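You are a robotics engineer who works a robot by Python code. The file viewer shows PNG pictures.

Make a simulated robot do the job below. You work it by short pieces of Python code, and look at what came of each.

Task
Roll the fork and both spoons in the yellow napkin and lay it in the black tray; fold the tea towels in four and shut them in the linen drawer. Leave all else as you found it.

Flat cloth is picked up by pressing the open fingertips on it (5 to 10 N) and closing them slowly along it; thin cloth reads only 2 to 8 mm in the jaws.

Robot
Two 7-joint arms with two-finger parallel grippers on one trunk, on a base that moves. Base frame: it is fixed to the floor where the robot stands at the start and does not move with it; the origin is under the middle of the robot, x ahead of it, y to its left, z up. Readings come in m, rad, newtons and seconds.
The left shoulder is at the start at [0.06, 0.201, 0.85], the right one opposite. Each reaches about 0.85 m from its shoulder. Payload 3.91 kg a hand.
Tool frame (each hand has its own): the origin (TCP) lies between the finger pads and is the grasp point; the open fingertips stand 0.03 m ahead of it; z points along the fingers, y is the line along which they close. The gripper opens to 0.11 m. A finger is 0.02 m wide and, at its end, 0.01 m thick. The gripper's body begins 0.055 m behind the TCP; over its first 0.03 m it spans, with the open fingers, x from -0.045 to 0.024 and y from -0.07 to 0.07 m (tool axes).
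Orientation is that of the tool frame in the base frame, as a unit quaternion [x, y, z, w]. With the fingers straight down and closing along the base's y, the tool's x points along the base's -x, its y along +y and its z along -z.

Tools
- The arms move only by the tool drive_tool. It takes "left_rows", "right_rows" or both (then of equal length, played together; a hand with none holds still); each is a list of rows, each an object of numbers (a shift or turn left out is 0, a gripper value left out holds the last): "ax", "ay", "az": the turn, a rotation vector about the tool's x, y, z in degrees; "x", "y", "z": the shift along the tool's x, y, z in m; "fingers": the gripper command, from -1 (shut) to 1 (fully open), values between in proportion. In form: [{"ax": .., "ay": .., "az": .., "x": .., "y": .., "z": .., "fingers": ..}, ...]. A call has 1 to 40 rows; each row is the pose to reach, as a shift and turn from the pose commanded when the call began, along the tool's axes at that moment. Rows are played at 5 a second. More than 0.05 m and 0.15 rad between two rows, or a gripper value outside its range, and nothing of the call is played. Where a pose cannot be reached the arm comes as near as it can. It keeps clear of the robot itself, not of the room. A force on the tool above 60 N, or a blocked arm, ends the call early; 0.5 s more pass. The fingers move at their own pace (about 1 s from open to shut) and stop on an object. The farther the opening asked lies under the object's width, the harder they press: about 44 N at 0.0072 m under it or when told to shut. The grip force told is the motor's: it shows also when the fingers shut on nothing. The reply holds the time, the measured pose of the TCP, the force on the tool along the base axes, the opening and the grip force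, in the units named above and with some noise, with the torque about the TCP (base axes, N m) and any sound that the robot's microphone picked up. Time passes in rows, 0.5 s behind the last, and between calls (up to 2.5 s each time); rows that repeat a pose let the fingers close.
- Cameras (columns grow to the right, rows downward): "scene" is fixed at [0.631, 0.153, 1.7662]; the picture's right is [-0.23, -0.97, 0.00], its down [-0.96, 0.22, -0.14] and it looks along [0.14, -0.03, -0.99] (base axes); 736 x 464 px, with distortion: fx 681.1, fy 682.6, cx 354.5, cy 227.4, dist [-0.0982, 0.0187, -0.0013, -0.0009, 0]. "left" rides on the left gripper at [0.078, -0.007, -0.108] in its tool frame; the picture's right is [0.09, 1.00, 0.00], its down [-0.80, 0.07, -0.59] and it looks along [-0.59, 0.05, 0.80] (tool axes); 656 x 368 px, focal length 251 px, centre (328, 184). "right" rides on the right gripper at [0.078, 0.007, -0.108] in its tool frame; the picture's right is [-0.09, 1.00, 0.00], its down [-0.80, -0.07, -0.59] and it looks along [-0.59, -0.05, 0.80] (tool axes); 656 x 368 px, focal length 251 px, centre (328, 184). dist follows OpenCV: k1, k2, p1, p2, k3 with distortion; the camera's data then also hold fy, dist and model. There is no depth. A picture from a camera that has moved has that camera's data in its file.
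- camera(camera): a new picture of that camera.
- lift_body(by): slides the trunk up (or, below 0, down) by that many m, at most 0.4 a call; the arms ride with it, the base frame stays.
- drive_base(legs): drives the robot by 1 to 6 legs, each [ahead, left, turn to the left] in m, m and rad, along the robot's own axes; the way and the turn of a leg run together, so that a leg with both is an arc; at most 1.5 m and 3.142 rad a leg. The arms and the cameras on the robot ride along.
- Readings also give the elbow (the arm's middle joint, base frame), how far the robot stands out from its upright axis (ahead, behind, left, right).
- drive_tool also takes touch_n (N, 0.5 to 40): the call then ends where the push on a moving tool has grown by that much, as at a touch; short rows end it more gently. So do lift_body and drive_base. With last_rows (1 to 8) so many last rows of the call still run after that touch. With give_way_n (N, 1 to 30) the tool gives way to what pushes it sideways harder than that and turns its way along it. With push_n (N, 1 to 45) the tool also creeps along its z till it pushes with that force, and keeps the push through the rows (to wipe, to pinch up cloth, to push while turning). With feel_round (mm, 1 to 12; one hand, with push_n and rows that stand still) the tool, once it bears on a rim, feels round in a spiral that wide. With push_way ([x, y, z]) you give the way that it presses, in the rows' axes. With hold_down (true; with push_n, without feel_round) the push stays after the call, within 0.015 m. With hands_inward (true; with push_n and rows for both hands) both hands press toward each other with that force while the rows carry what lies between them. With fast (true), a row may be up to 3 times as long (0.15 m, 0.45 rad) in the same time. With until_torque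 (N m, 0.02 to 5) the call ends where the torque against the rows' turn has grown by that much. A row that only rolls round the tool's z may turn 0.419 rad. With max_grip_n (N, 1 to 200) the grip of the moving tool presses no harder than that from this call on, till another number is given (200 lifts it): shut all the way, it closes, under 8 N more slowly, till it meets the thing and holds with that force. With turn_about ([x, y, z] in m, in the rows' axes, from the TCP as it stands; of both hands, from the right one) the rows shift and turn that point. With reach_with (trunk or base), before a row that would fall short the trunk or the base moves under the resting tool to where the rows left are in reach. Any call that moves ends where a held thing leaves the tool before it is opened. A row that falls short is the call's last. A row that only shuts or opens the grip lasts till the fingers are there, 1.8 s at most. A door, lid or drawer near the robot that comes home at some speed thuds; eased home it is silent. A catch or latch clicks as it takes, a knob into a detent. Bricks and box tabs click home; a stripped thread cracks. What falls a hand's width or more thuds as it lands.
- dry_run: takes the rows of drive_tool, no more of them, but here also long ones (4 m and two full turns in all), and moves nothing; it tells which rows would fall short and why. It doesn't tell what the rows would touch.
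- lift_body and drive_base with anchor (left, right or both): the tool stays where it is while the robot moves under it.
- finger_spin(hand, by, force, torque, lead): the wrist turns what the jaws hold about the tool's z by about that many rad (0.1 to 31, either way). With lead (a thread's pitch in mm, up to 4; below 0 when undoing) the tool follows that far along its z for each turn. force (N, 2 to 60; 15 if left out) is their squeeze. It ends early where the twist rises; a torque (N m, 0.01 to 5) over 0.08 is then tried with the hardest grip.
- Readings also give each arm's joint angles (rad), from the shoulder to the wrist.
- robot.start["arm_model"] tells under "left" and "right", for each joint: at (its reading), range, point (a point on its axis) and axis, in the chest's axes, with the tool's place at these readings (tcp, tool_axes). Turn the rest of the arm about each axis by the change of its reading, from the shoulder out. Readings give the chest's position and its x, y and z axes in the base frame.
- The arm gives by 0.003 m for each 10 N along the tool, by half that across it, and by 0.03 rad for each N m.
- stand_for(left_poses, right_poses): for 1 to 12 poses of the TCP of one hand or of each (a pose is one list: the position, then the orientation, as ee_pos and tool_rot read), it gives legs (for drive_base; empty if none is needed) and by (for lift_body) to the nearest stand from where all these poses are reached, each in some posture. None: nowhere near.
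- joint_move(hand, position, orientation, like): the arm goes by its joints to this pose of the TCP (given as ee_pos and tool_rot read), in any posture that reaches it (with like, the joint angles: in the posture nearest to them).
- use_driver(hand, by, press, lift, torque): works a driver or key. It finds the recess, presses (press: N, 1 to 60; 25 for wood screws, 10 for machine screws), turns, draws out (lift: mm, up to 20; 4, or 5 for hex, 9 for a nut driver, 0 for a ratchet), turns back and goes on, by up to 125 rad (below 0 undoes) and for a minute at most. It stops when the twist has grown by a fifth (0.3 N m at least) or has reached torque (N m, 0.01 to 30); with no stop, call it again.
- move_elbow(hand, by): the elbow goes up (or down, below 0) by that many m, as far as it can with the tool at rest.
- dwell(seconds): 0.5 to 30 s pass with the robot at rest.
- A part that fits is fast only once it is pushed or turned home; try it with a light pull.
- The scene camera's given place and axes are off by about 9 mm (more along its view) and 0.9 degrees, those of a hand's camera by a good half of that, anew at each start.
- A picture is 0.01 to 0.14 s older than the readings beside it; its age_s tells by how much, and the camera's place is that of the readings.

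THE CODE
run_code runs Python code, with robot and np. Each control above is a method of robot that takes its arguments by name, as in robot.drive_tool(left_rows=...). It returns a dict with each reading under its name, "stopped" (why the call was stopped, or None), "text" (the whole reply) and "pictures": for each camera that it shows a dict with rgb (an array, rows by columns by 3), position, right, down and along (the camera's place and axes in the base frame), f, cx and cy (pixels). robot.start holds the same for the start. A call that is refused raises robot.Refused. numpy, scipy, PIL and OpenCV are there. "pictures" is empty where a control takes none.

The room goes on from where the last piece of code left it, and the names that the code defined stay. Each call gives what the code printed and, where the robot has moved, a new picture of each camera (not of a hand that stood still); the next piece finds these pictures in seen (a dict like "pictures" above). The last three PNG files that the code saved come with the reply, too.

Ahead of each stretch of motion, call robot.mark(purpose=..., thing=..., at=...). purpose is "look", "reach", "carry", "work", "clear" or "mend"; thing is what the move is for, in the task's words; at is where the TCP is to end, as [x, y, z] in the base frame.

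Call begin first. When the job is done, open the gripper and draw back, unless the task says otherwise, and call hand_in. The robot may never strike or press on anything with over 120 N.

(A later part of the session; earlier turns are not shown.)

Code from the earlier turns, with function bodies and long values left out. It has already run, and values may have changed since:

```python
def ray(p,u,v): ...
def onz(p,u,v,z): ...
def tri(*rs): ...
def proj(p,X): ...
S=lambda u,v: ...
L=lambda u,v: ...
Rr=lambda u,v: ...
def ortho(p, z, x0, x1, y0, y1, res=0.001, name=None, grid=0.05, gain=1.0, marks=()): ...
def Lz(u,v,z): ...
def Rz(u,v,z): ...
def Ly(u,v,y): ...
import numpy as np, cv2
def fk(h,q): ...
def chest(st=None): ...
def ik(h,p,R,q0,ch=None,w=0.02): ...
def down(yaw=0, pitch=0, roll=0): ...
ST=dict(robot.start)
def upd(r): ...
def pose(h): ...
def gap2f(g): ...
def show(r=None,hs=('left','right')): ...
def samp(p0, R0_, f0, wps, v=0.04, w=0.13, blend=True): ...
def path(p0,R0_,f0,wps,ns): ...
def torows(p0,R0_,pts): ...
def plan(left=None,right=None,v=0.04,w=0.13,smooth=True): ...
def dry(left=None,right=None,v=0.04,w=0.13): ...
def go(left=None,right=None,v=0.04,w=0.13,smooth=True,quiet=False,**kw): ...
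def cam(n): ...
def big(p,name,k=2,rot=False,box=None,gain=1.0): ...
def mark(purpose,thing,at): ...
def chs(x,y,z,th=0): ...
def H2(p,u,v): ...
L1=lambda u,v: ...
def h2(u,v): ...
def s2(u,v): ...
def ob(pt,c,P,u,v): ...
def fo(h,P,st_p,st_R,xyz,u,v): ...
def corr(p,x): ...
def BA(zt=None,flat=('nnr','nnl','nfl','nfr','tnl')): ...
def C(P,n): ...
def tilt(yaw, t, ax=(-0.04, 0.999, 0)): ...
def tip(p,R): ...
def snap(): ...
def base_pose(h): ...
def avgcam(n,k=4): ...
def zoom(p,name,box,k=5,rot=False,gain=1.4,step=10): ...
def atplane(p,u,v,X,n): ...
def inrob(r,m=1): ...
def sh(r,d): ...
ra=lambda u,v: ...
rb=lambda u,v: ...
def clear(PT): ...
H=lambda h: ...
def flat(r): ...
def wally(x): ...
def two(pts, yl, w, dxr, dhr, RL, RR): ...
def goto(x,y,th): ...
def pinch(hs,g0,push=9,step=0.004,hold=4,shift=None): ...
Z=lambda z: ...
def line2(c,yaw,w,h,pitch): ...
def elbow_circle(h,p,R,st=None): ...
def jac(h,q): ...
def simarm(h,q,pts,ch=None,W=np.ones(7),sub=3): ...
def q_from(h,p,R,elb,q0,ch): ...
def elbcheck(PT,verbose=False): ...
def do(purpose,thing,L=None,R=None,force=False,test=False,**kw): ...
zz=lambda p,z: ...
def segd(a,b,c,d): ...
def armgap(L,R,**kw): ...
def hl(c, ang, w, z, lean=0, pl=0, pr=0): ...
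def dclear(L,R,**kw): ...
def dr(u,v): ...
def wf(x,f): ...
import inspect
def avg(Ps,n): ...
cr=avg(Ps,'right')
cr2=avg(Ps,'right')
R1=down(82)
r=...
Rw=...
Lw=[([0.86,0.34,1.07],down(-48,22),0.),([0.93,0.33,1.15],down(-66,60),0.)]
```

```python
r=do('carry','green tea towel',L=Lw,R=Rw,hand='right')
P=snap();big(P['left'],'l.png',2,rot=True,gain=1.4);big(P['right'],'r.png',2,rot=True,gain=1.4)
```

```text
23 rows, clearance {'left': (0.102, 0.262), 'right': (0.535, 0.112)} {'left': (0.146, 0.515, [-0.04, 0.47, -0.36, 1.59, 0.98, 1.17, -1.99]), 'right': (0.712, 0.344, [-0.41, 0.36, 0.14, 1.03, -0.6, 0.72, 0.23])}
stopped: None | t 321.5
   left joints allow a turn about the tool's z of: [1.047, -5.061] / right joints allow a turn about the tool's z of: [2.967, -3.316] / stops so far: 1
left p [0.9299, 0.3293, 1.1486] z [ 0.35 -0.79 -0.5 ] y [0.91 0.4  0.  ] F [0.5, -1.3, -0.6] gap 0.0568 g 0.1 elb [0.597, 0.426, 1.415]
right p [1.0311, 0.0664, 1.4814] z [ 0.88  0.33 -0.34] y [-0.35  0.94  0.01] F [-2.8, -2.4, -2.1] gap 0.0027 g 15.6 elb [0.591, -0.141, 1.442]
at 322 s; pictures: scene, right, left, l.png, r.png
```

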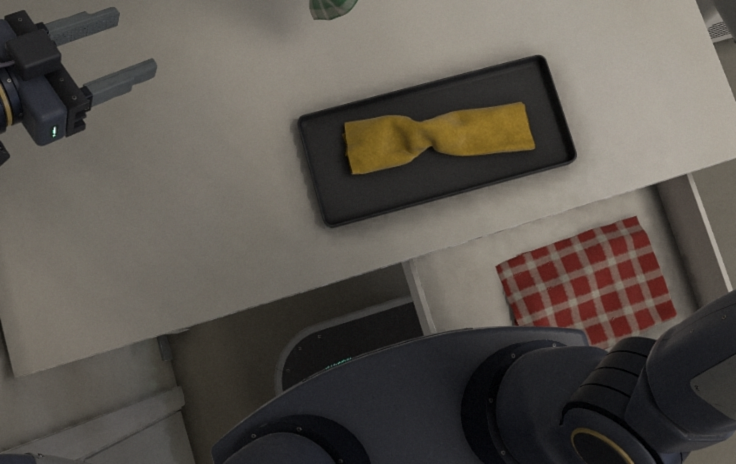

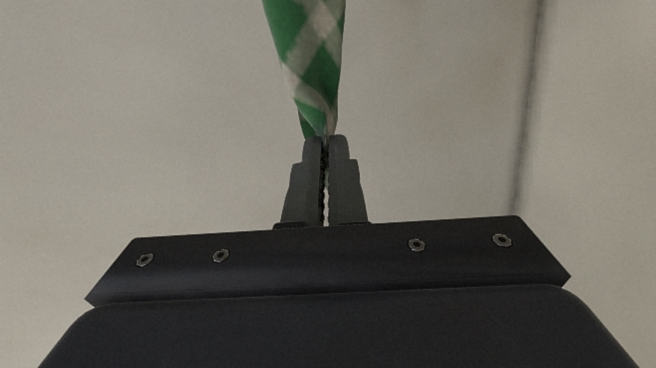

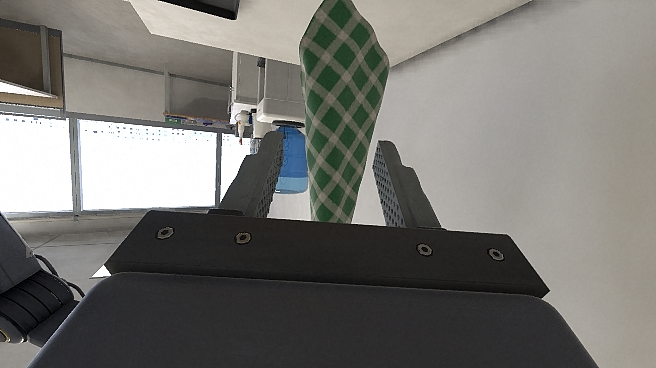

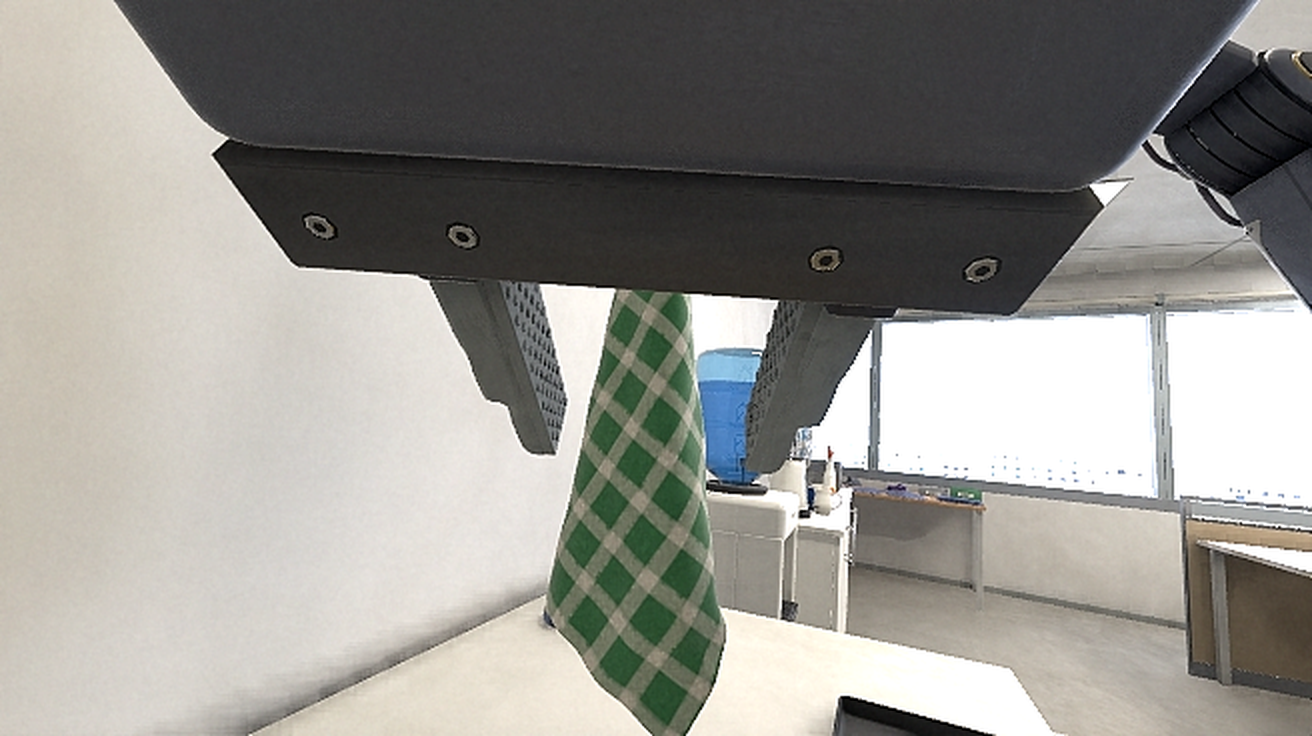

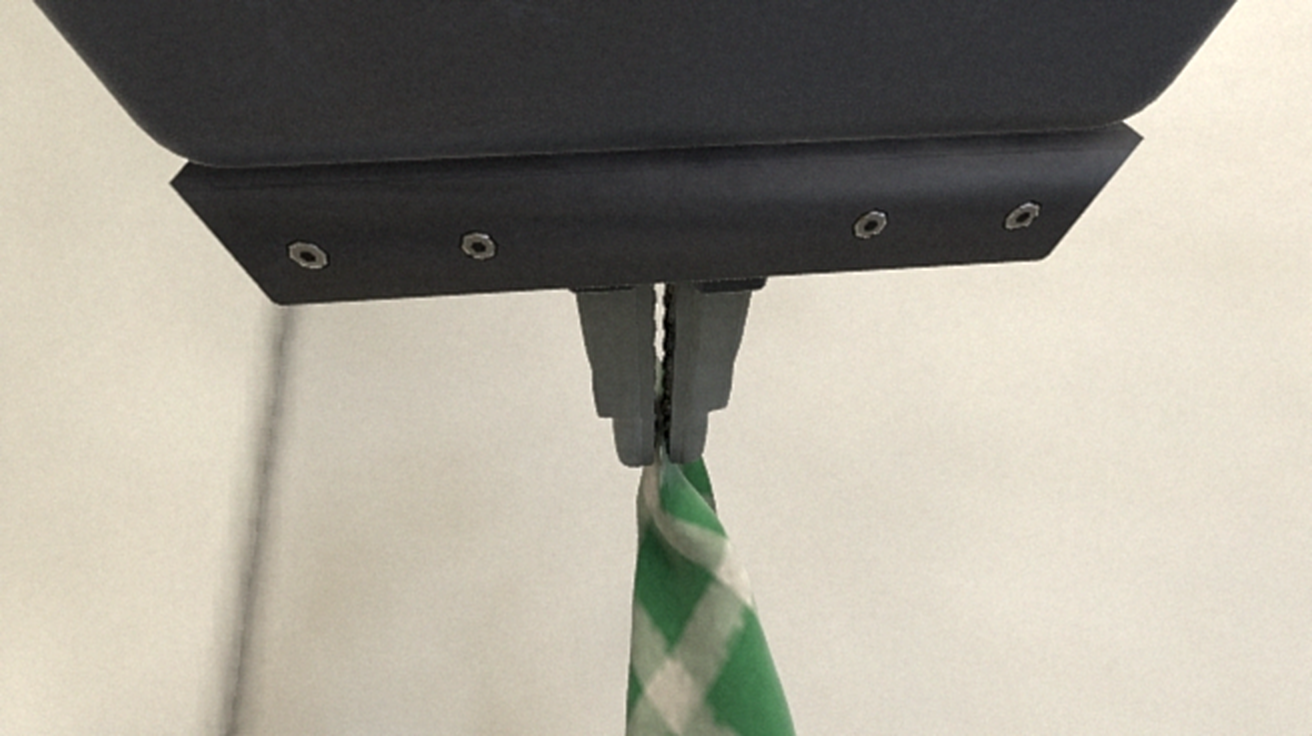

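```python
Ps=[snap() for i in range(3)];cl=avg(Ps,'left');cs=avg(Ps,'scene')
zoom(cs,'s.png',(290,0,380,45),12,gain=2.2)
zoom(cl,'l.png',(280,0,410,110),8,gain=1.8)
print(cl['position'])
```

```text
[0.8712 0.4482 1.1361]
at 325 s; pictures: s.png, l.png
```

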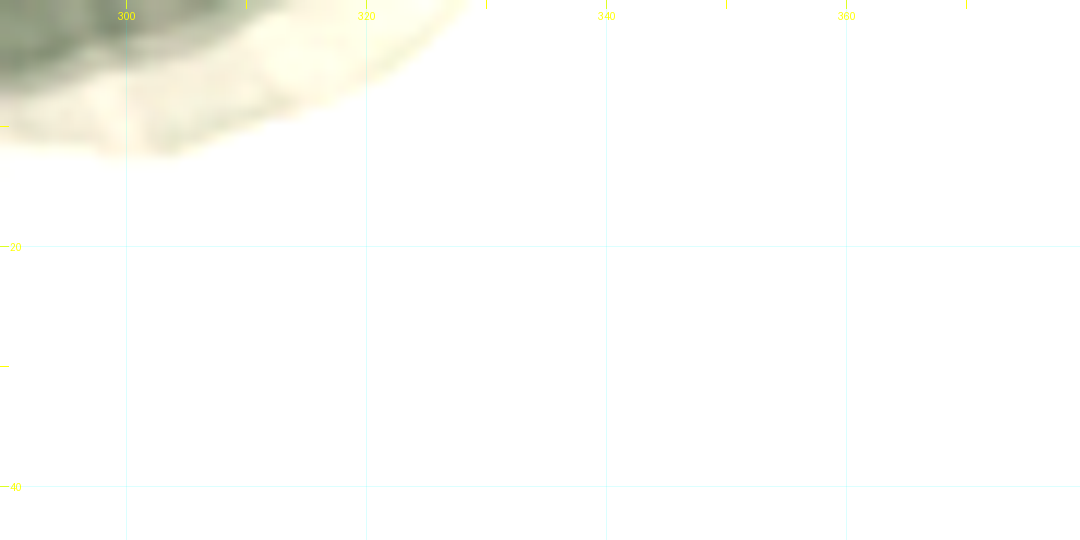

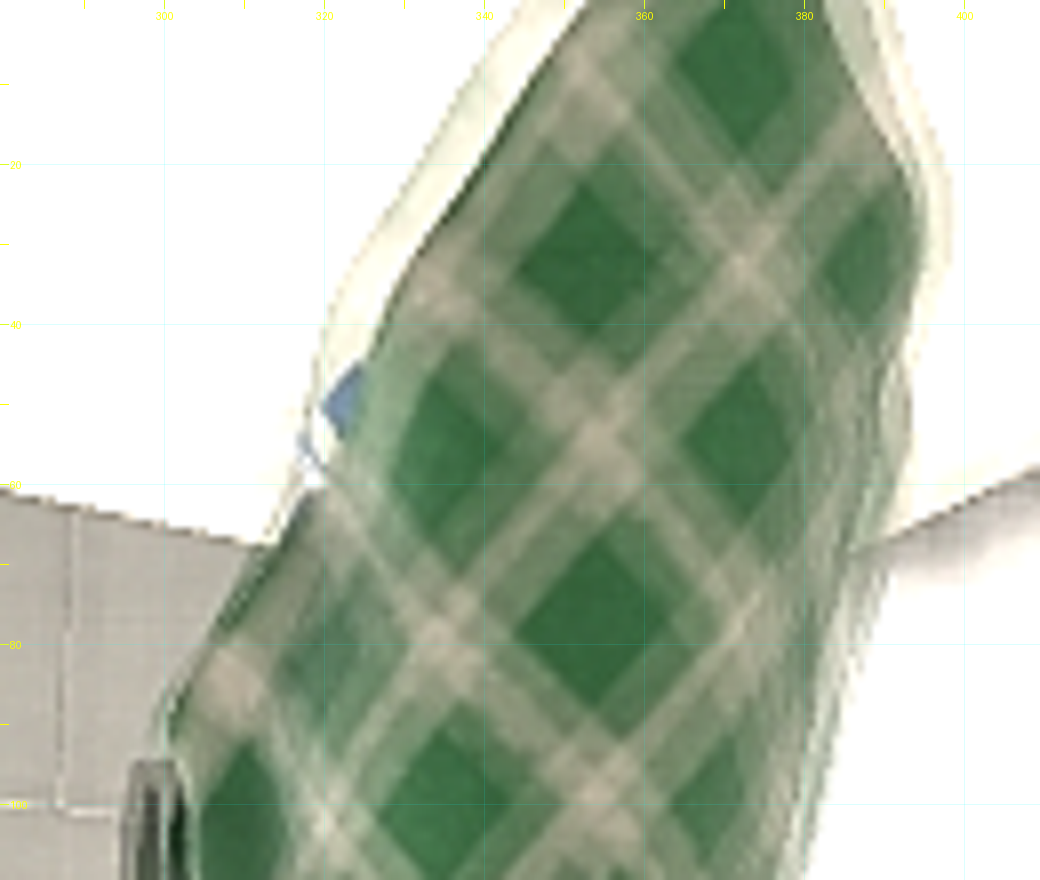

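```python
upd(robot.dwell(seconds=3))
Pa=snap();Pb=snap()
print(np.abs(Pa['left']['rgb'].astype(float)-Pb['left']['rgb'])[:200,250:450].mean())
big(Pb['left'],'l.png',2,rot=True,gain=1.4);big(Pb['scene'],'s.png',4,box=(200,0,450,100),gain=1.6)
```

```text
6.619941666666667
at 331 s; pictures: scene, l.png, s.png
```

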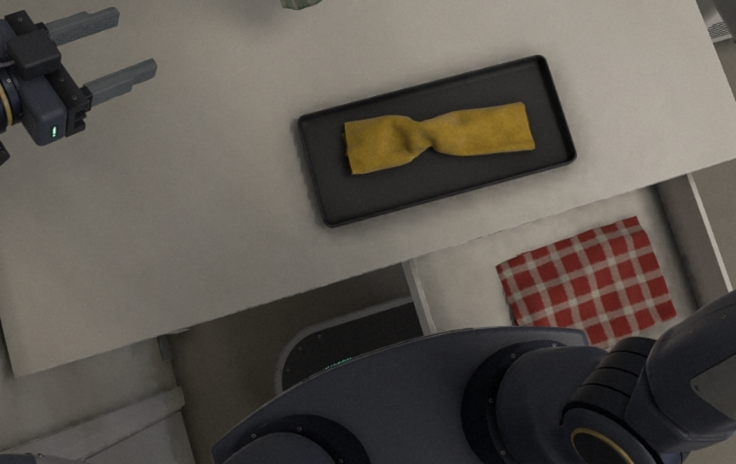

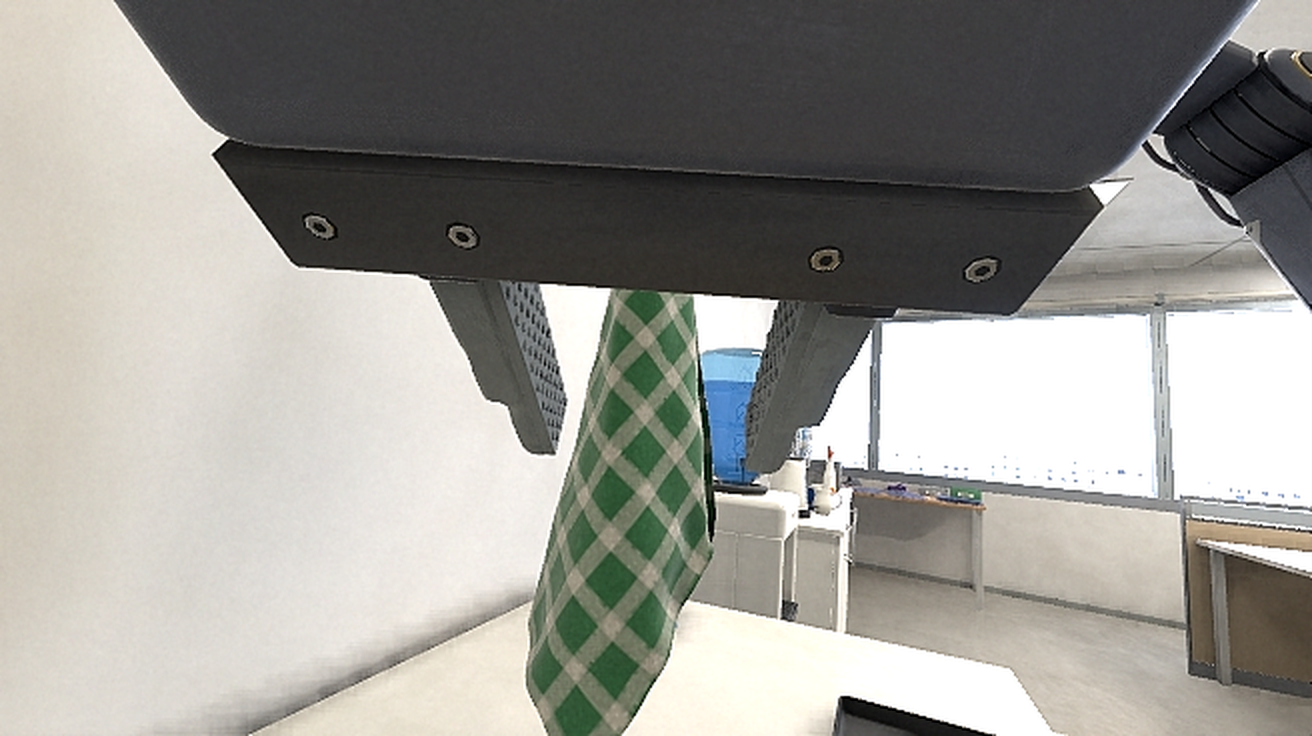

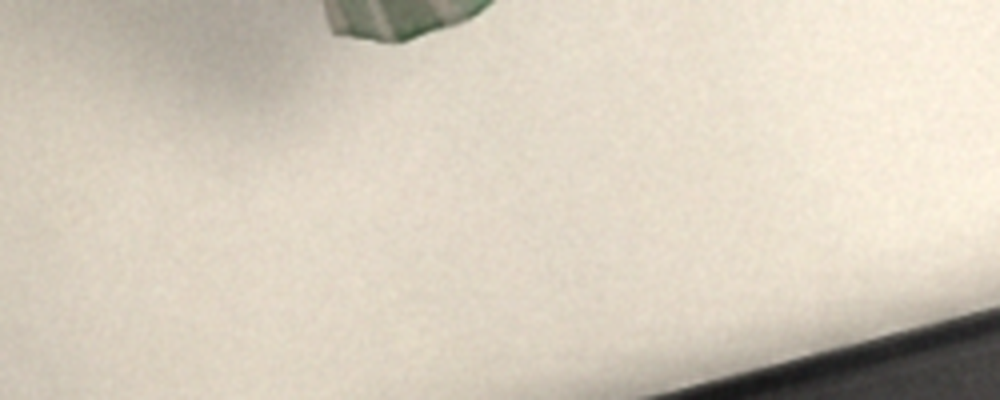

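```python
def gmask(p):
    a=p['rgb'].astype(int);return (a[...,1]-a[...,0]>12)&(a[...,1]-a[...,2]>10)
def track(n=10,camn='left',rows=(5,40)):
    out=[]
    for i in range(n):
        r=robot.camera(camera=camn);p=r['pictures'][camn];m=gmask(p)[rows[0]:rows[1]];out.append(round(float(np.nonzero(m)[1].mean()),1))
    return out
print(track(10))
upd(robot.dwell(seconds=10))
print(track(10))
P=snap();big(P['left'],'l.png',2,rot=True,gain=1.4);big(P['scene'],'s.png',4,box=(200,0,450,100),gain=1.6)
```

```text
[362.8, 362.8, 362.6, 362.7, 362.5, 362.7, 362.5, 362.7, 362.6, 362.6]
[358.8, 359.2, 359.2, 359.7, 359.8, 359.8, 359.7, 359.9, 359.9, 359.8]
at 341 s; pictures: scene, l.png, s.png
```

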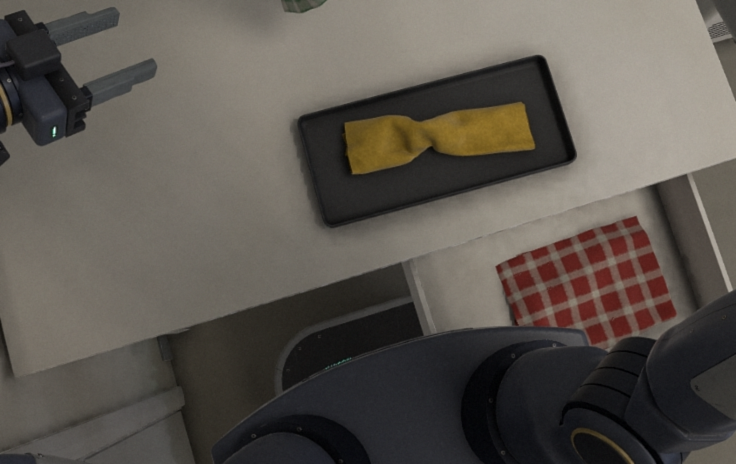

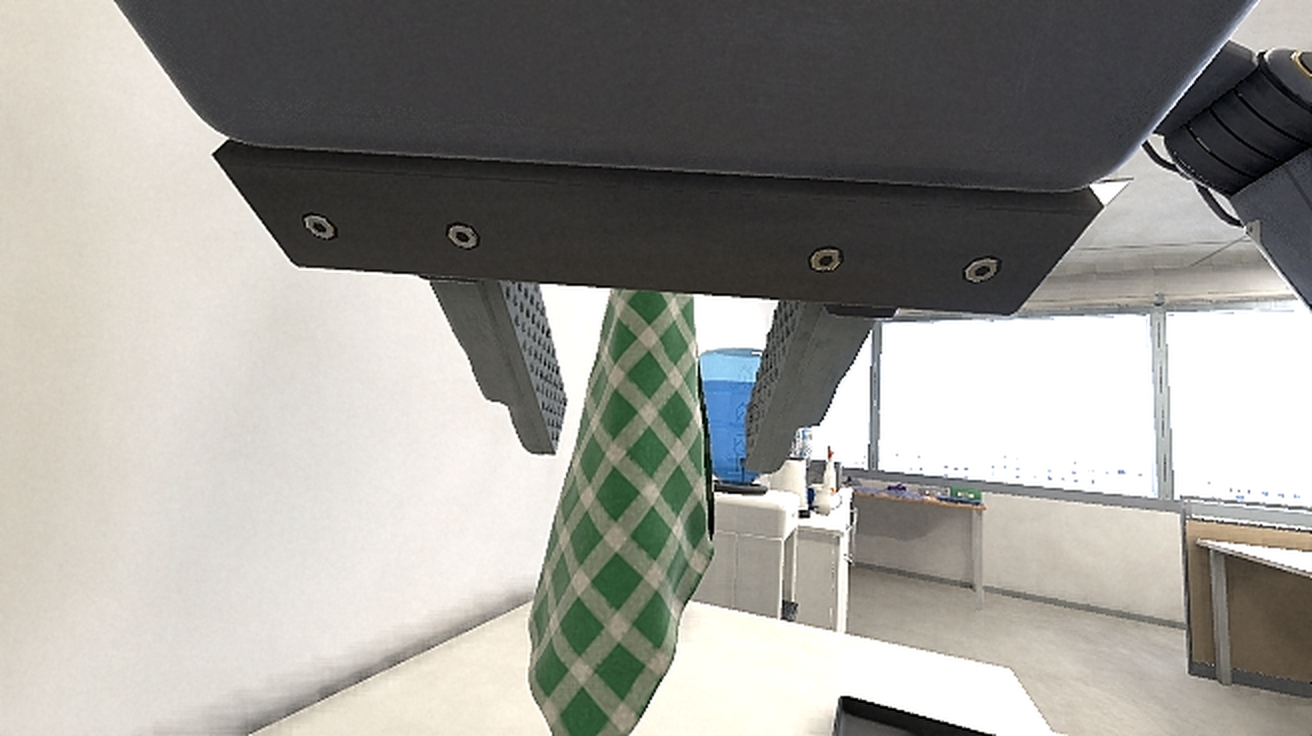

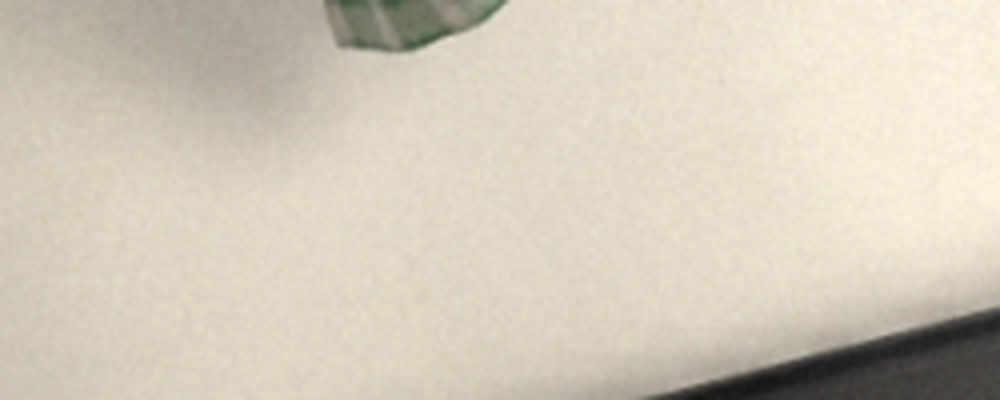

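```python
cl=C(P,'left');cs=C(P,'scene')
print(tri(ray(cl,361,-30),ray(cs,284.5,11.5)))
print(tri(ray(cl,321,41),ray(cs,300,12.5)))
print(tri(ray(cl,300,92),ray(cs,326,2)))
for z in (0.88,0.9,0.92,0.94): print(z,onz(cs,284.5,11.5,z))
for uv in [(392,25),(380,0),(340,0),(321,41),(300,92)]:
    o,d=ray(cl,*uv);t=(0.10-o[1])/d[1];print(uv,o+t*d)
```

```text
(array([1.041 , 0.1534, 0.909 ]), [0.0008182347355610977, 0.0008182347355613017])
(array([0.9981, 0.1362, 0.9947]), [0.00277963436174473, 0.0027796343617447756])
(array([0.9803, 0.1075, 1.053 ]), [0.006849683695534064, 0.00684968369553377])
0.88 [1.0558 0.1535 0.88  ]
0.9 [1.0462 0.1535 0.9   ]
0.92 [1.0366 0.1535 0.92  ]
0.94 [1.027  0.1535 0.94  ]
(392, 25) [1.1363 0.1    0.9246]
(380, 0) [1.1088 0.1    0.8962]
(340, 0) [1.0406 0.1    0.9177]
(321, 41) [1.0158 0.1    0.9794]
(300, 92) [0.9894 0.1    1.0537]
at 341 s; pictures: none, as the robot has not moved
```

```python
RA=down(-28,66)
Lw=[([0.925,0.27,1.08],down(-46,62),gap2f(0.065)),([0.945,0.203,0.975],RA,gap2f(0.065))]
do('reach','green tea towel',L=Lw,test=True)
Lw2=Lw+[([1.032,0.157,0.932],RA,gap2f(0.065))]
do('reach','green tea towel',L=Lw2,test=True)
print(ST['chest position'])
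```

```text
left
[[ 0.59  0.42  1.42 -0.08  0.45 -0.35  1.74  1.1   0.99 -2.07]
 [ 0.6   0.42  1.41 -0.09  0.48 -0.24  1.97  1.55  0.66 -2.39]
 [ 0.65  0.4   1.39 -0.16  0.64 -0.22  2.06  2.21  0.66 -2.91]
 [ 0.7   0.31  1.36 -0.41  0.91 -0.4   2.06  2.68  0.9  -3.  ]]
NOT RUN 7 rows: every row is in reach {'left': (0.13, 0.08)} {'left': (0.149, 0.46, [-0.41, 0.91, -0.4, 2.06, 2.68, 0.9, -3.0])}
left
[[ 0.59  0.42  1.42 -0.08  0.45 -0.35  1.74  1.1   0.99 -2.07]
 [ 0.6   0.42  1.41 -0.09  0.48 -0.24  1.97  1.55  0.66 -2.39]
 [ 0.65  0.4   1.39 -0.16  0.64 -0.22  2.06  2.21  0.66 -2.91]
 [ 0.7   0.31  1.36 -0.4   0.9  -0.39  2.05  2.67  0.88 -3.  ]
 [ 0.73  0.28  1.32 -0.43  1.07 -0.38  1.82  2.72  0.81 -2.99]]
NOT RUN 10 rows: every row is in reach {'left': (0.13, 0.037)} {'left': (0.149, 0.4, [-0.42, 1.15, -0.37, 1.68, 2.73, 0.75, -2.96])}
[0.4092, 0.1153, 1.1277]
at 341 s; pictures: scene
```

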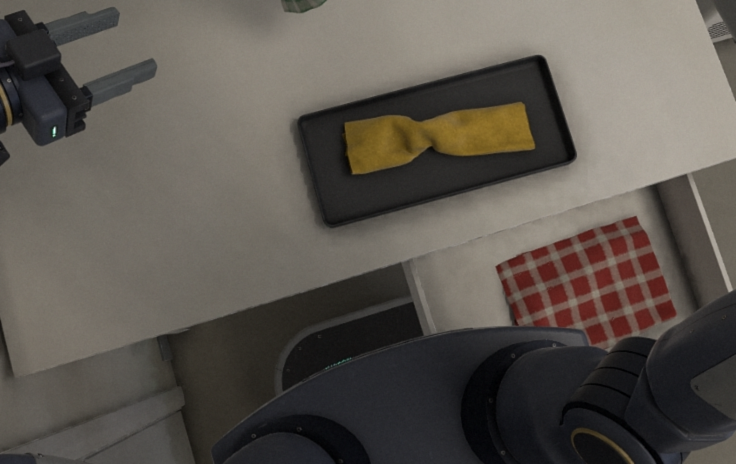

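```python
for yaw,pit in [(-55,62),(-50,52),(-62,66)]:
    RA=down(yaw,pit);T=np.array([1.040,0.152,0.928]);hz=np.r_[np.cos(np.radians(yaw)),np.sin(np.radians(yaw)),0]
    Lw=[(T-hz*0.10+Z(0.04),RA,gap2f(0.065)),(T-hz*0.008,RA,gap2f(0.065))]
    print(yaw,pit);do('reach','green tea towel',L=Lw,test=True)
```

```text
-55 62
left
[[ 0.62  0.42  1.41 -0.05  0.52 -0.35  1.64  1.05  1.08 -2.07]
 [ 0.65  0.42  1.38 -0.03  0.65 -0.28  1.69  1.23  0.92 -2.24]
 [ 0.69  0.42  1.35 -0.    0.81 -0.2   1.7   1.44  0.79 -2.43]
 [ 0.73  0.4   1.31 -0.02  0.97 -0.14  1.61  1.6   0.71 -2.54]
 [ 0.75  0.37  1.27 -0.08  1.12 -0.1   1.44  1.64  0.64 -2.51]]
NOT RUN 9 rows: every row is in reach {'left': (0.121, 0.042)} {'left': (0.15, 0.375, [-0.08, 1.12, -0.1, 1.44, 1.64, 0.64, -2.51])}
-50 52
left
[[ 0.61  0.42  1.41 -0.07  0.51 -0.36  1.64  1.03  1.06 -2.04]
 [ 0.64  0.41  1.39 -0.1   0.62 -0.31  1.72  1.18  0.83 -2.14]
 [ 0.68  0.4   1.37 -0.1   0.75 -0.24  1.74  1.39  0.63 -2.28]
 [ 0.72  0.38  1.33 -0.13  0.91 -0.17  1.66  1.55  0.5  -2.37]
 [ 0.75  0.34  1.3  -0.19  1.08 -0.15  1.46  1.55  0.45 -2.29]]
NOT RUN 9 rows: every row is in reach {'left': (0.125, 0.066)} {'left': (0.153, 0.398, [-0.19, 1.08, -0.15, 1.46, 1.55, 0.45, -2.29])}
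-62 66
left
[[ 0.62  0.43  1.4  -0.03  0.54 -0.34  1.61  1.05  1.11 -2.08]
 [ 0.66  0.42  1.37  0.    0.69 -0.28  1.63  1.2   1.01 -2.24]
 [ 0.7   0.42  1.33  0.04  0.87 -0.2   1.59  1.35  0.94 -2.4 ]
 [ 0.74  0.41  1.29  0.02  1.03 -0.15  1.49  1.45  0.87 -2.47]
 [ 0.76  0.37  1.26 -0.04  1.17 -0.11  1.35  1.5   0.79 -2.45]]
NOT RUN 9 rows: every row is in reach {'left': (0.117, 0.033)} {'left': (0.149, 0.357, [-0.04, 1.17, -0.11, 1.35, 1.5, 0.79, -2.45])}
at 341 s; pictures: scene
```

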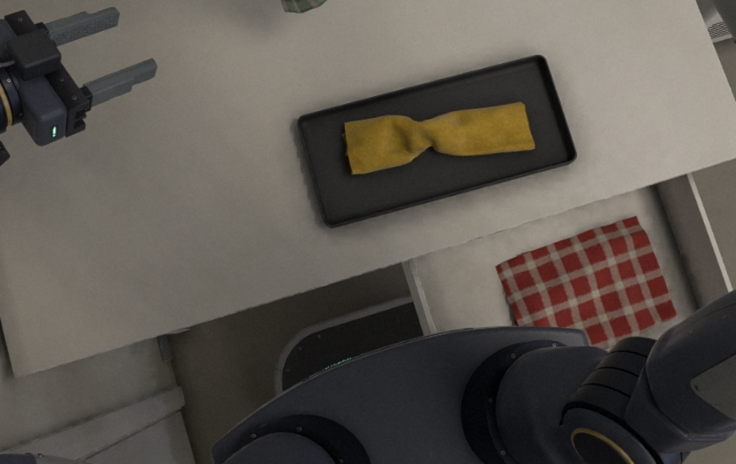

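```python
yaw,pit=-52,58
RA=down(yaw,pit);T=np.array([1.040,0.152,0.928]);hz=np.r_[np.cos(np.radians(yaw)),np.sin(np.radians(yaw)),0]
r=do('reach','green tea towel',L=[(T-hz*0.075+Z(0.02),RA,gap2f(0.065))])
P=snap();cl=C(P,'left');cs=C(P,'scene')
zoom(cl,'l.png',(240,40,440,230),5,rot=True,gain=1.5);zoom(cs,'s.png',(250,0,350,45),10,gain=1.5)
```

```text
7 rows, clearance {'left': (0.123, 0.072)} {'left': (0.151, 0.419, [-0.05, 0.94, -0.14, 1.66, 1.64, 0.61, -2.55])}
stopped: None | t 343.8
   left joints allow a turn about the tool's z of: [0.349, -5.411] / stops so far: 1
left p [0.9936, 0.2109, 0.9495] z [ 0.52 -0.67 -0.53] y [ 0.79  0.61 -0.  ] F [0.4, -1.3, -0.7] gap 0.0648 g 0.1 elb [0.72, 0.396, 1.321]
at 344 s; pictures: scene, left, l.png, s.png
```

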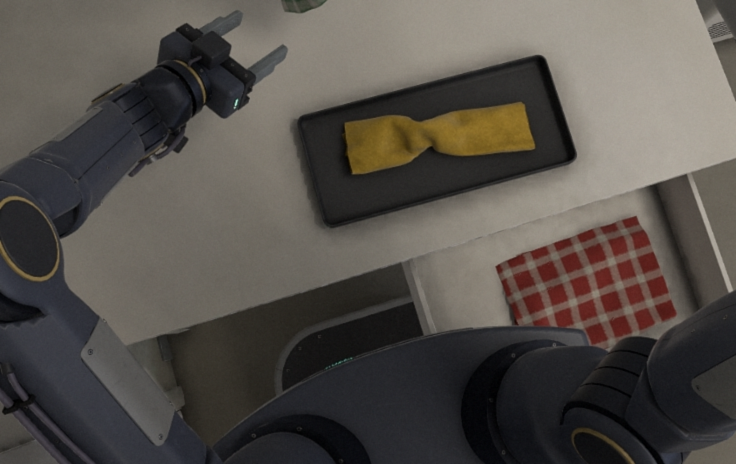

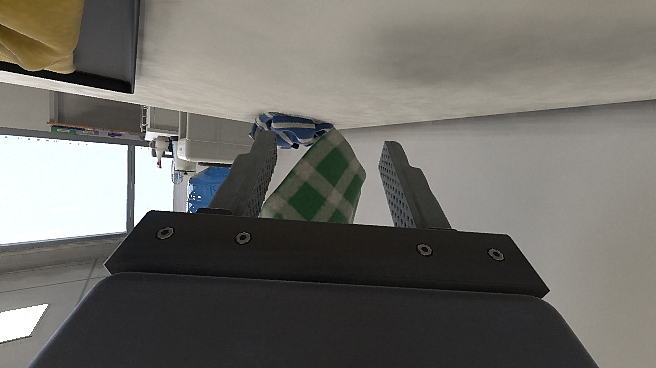

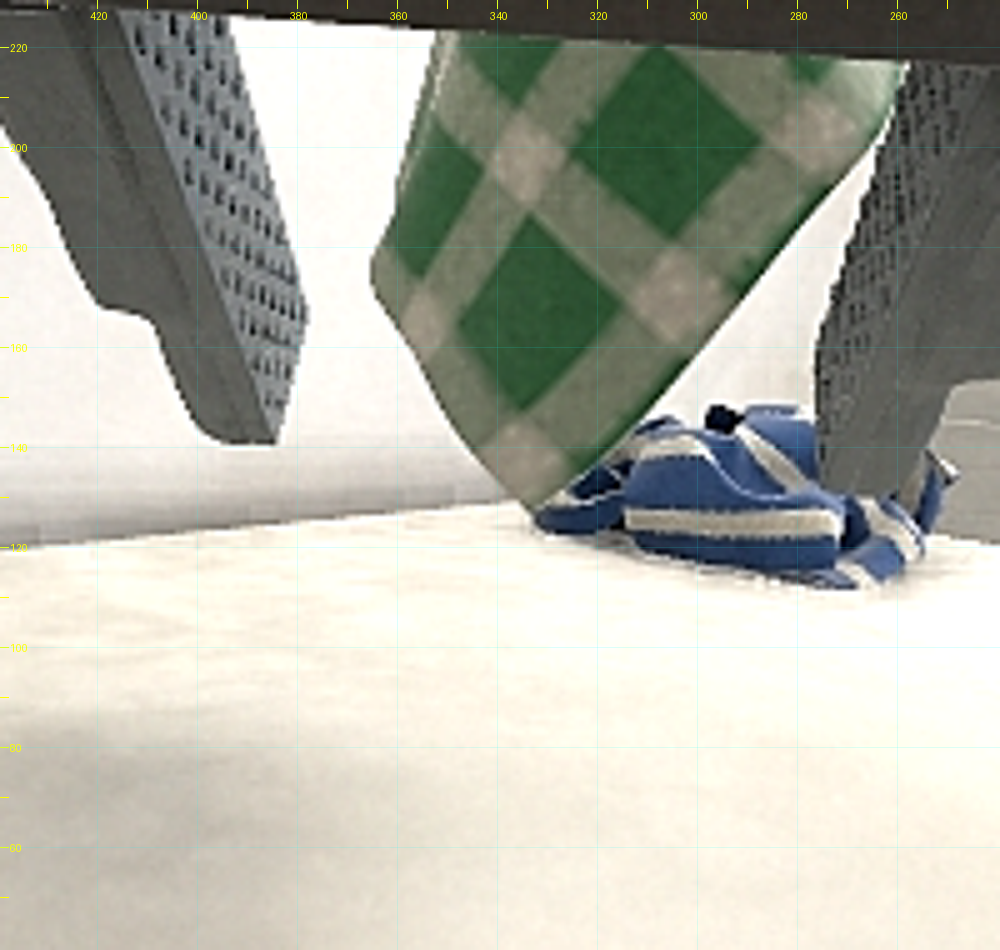

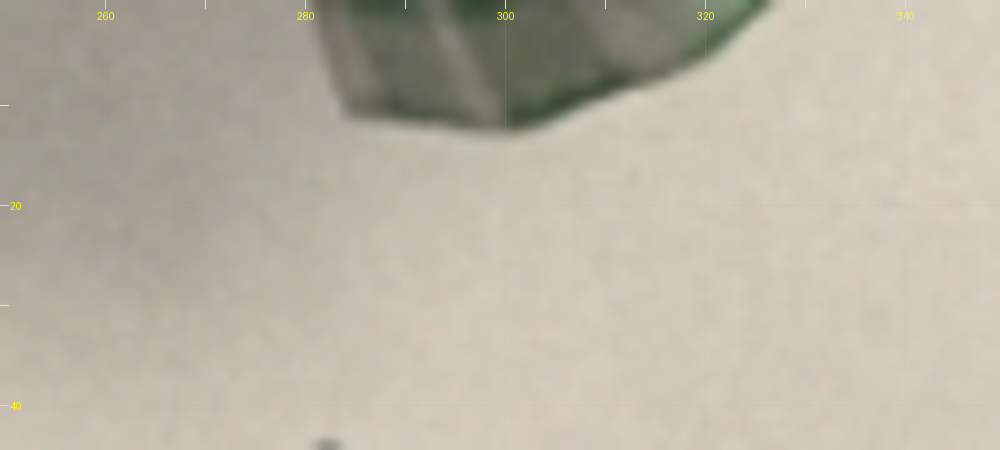

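```python
tp,e=tri(ray(cl,332,126.5),ray(cs,284.3,11));print(tp,e)
print(tri(ray(cl,303,170),ray(cs,297.5,9)))
G=tp+np.array([0.0,-0.003,0.018])
T=G-RA[:,2]*0.012
print(T)
r=do('reach','green tea towel',L=[(T,RA,gap2f(0.06)),(T,RA,-1,3)],v=0.025)
P=snap();big(P['left'],'l.png',2,rot=True,gain=1.4)
```

```text
[1.0416 0.1538 0.9117] [0.0003081139965573637, 0.0003081139965574093]
(array([1.0247, 0.138 , 0.9482]), [0.0024358931276868517, 0.002435893127686715])
[1.0354 0.1588 0.936 ]
6 rows, clearance {'left': (0.267, 0.06)} {'left': (0.196, 0.391, [-0.12, 1.08, -0.1, 1.47, 1.63, 0.54, -2.45])}
stopped: None | t 351.3
   left joints allow a turn about the tool's z of: [0.524, -5.411] / stops so far: 1
left p [1.0362, 0.1586, 0.9359] z [ 0.52 -0.67 -0.53] y [ 0.79  0.61 -0.  ] F [0.5, -1.4, -0.8] gap 0.0027 g 16.0 elb [0.746, 0.363, 1.291]
at 351 s; pictures: scene, left, l.png
```

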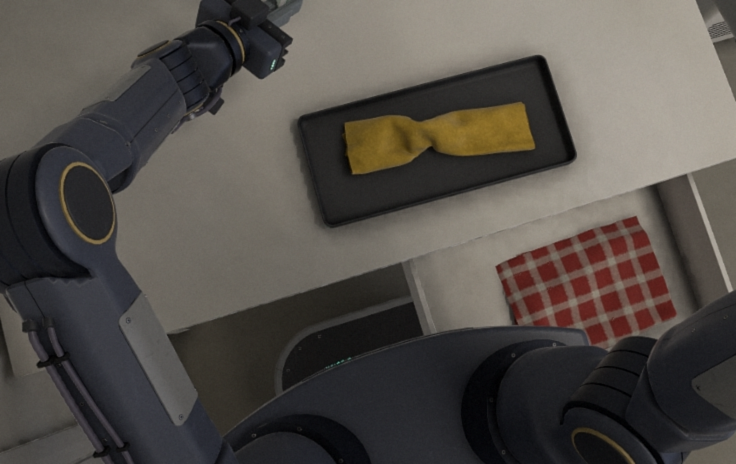

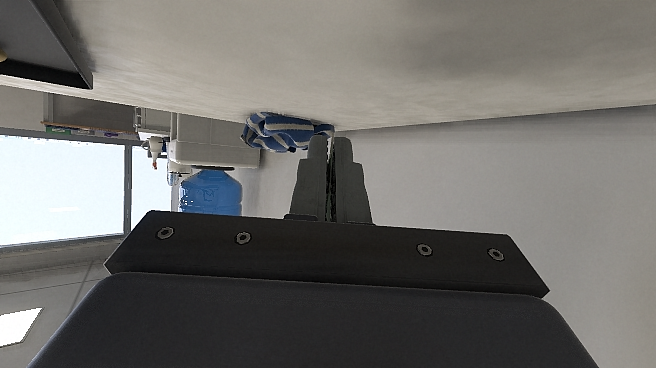

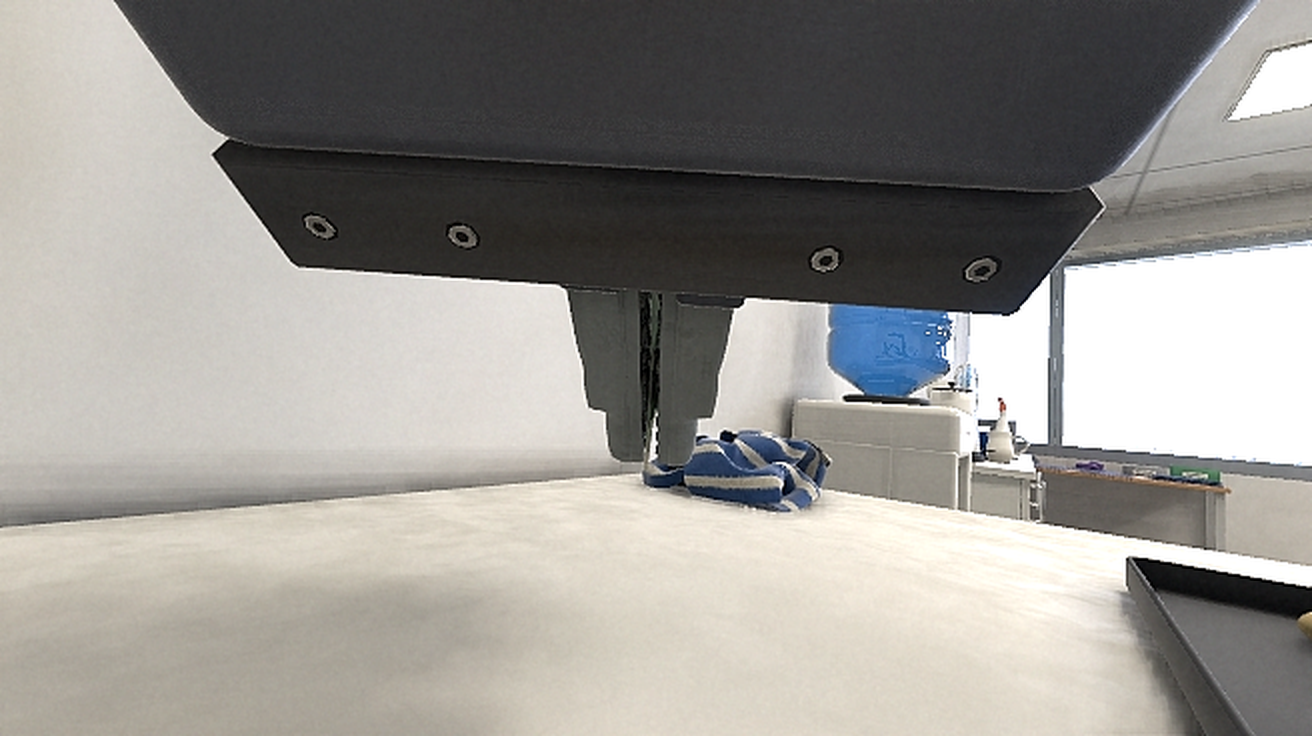

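```python
def fpt(h,k=0.02):
    p,R=pose(h);return p+R[:,2]*k
c0,a0=fpt('left',0.012),fpt('right',0.03);print(c0,a0,np.linalg.norm(c0-a0))
def diagpath(c0,a0,c1,a1,RL0,RL1,RR0,RR1,n=5,w=0.525,lift=0.02):
    d0=(a0-c0)/np.linalg.norm(a0-c0);d1=(a1-c1)/np.linalg.norm(a1-c1);Lw=[];Rw=[]
    for i in range(1,n+1):
        t=i/n;d=d0*(1-t)+d1*t;d/=np.linalg.norm(d);m=(c0+a0)/2*(1-t)+(c1+a1)/2*t+Z(lift*np.sin(np.pi*t))
        ww=w if i<n else np.linalg.norm(a1-c1)
        RL=down(*(np.array(RL0)*(1-t)+np.array(RL1)*t));RR=down(*(np.array(RR0)*(1-t)+np.array(RR1)*t))
        Lw.append((m-d*ww/2-RL[:,2]*0.012,RL,-1));Rw.append((m+d*ww/2-RR[:,2]*0.03,RR,-1))
    return Lw,Rw
dd=np.array([np.sin(np.radians(22)),-np.cos(np.radians(22)),0]);nn=np.array([-dd[1],dd[0],0])
c1=np.array([0.825,0.415,1.17]);a1=c1+dd*0.53
Lw,Rw=diagpath(c0,a0,c1,a1,(-52,58),(-62,25),(20,70),(35,50))
do('carry','green tea towel',L=Lw,R=Rw,test=True,v=0.03);print(armgap(Lw,Rw))
```

```text
[1.0424 0.1506 0.9295] [1.0572 0.0756 1.4706] 0.5464245969629258
left
[[ 0.74  0.37  1.31 -0.12  1.01 -0.14  1.53  1.55  0.55 -2.38]
 [ 0.71  0.38  1.34 -0.13  0.87 -0.23  1.64  1.38  0.6  -2.25]
 [ 0.68  0.39  1.37 -0.15  0.76 -0.32  1.71  1.23  0.66 -2.16]
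 [ 0.65  0.39  1.39 -0.17  0.65 -0.42  1.76  1.08  0.73 -2.06]
 [ 0.62  0.39  1.41 -0.22  0.54 -0.52  1.78  0.91  0.82 -1.95]
 [ 0.59  0.4   1.43 -0.27  0.44 -0.62  1.77  0.74  0.91 -1.85]
 [ 0.55  0.4   1.44 -0.35  0.32 -0.7   1.74  0.54  1.03 -1.71]
 [ 0.52  0.41  1.45 -0.43  0.23 -0.75  1.69  0.37  1.13 -1.6 ]
 [ 0.49  0.41  1.45 -0.5   0.15 -0.77  1.65  0.21  1.24 -1.5 ]]
right
[[ 0.59 -0.15  1.44 -0.35  0.33  0.16  1.04 -0.52  0.73  0.14]
 [ 0.59 -0.16  1.44 -0.24  0.3   0.2   1.05 -0.39  0.77 -0.01]
 [ 0.58 -0.18  1.44 -0.13  0.28  0.23  1.09 -0.28  0.77 -0.14]
 [ 0.58 -0.19  1.43 -0.03  0.27  0.26  1.11 -0.17  0.79 -0.28]
 [ 0.57 -0.19  1.43  0.08  0.25  0.28  1.19 -0.06  0.76 -0.41]
 [ 0.57 -0.2   1.43  0.18  0.25  0.3   1.27  0.04  0.73 -0.55]
 [ 0.57 -0.21  1.43  0.28  0.25  0.32  1.4   0.13  0.68 -0.71]
 [ 0.58 -0.22  1.42  0.36  0.27  0.34  1.51  0.2   0.62 -0.84]
 [ 0.58 -0.22  1.42  0.41  0.3   0.35  1.62  0.23  0.55 -0.94]]
NOT RUN 17 rows: every row is in reach {'left': (0.094, 0.076), 'right': (0.555, 0.331)} {'left': (0.153, 0.41, [-0.5, 0.15, -0.77, 1.65, 0.21, 1.24, -1.5]), 'right': (0.723, 0.519, [0.41, 0.3, 0.35, 1.62, 0.23, 0.55, -0.94])}
[0.454 0.466 0.48  0.499 0.52  0.541 0.558 0.562 0.567 0.568 0.57  0.573
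 0.575 0.579]
at 351 s; pictures: scene
```

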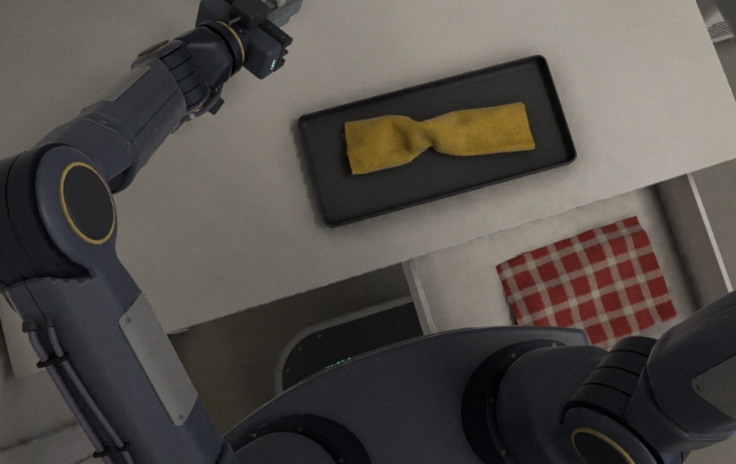

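```python
c1=np.array([0.84,0.42,1.17]);a1=c1+dd*0.535
Lw,Rw=diagpath(c0,a0,c1,a1,(-52,58),(-62,25),(20,70),(35,50))
r=do('work','green tea towel',L=Lw,R=Rw,v=0.03)
P=snap();big(P['scene'],'s.png',2,gain=1.3);big(P['left'],'l.png',2,rot=True,gain=1.4);big(P['right'],'r.png',2,rot=True,gain=1.4)
```

```text
17 rows, clearance {'left': (0.09, 0.076), 'right': (0.555, 0.331)} {'left': (0.161, 0.409, [-0.47, 0.21, -0.78, 1.59, 0.26, 1.26, -1.53]), 'right': (0.722, 0.511, [0.41, 0.35, 0.37, 1.55, 0.18, 0.56, -0.9])}
stopped: None | t 355.6
   left joints allow a turn about the tool's z of: [1.571, -5.236] / right joints allow a turn about the tool's z of: [4.363, -2.967] / stops so far: 1
left p [0.8357, 0.424, 1.1805] z [ 0.2  -0.37 -0.91] y [0.88 0.47 0.  ] F [0.7, -1.4, -1.0] gap 0.0027 g 15.0 elb [0.506, 0.408, 1.451]
right p [1.0193, -0.0896, 1.1897] z [ 0.62  0.44 -0.65] y [-0.57  0.82  0.01] F [-2.7, -0.6, -1.8] gap 0.003 g 16.1 elb [0.594, -0.225, 1.413]
at 356 s; pictures: scene, right, left, s.png, l.png, r.png
```

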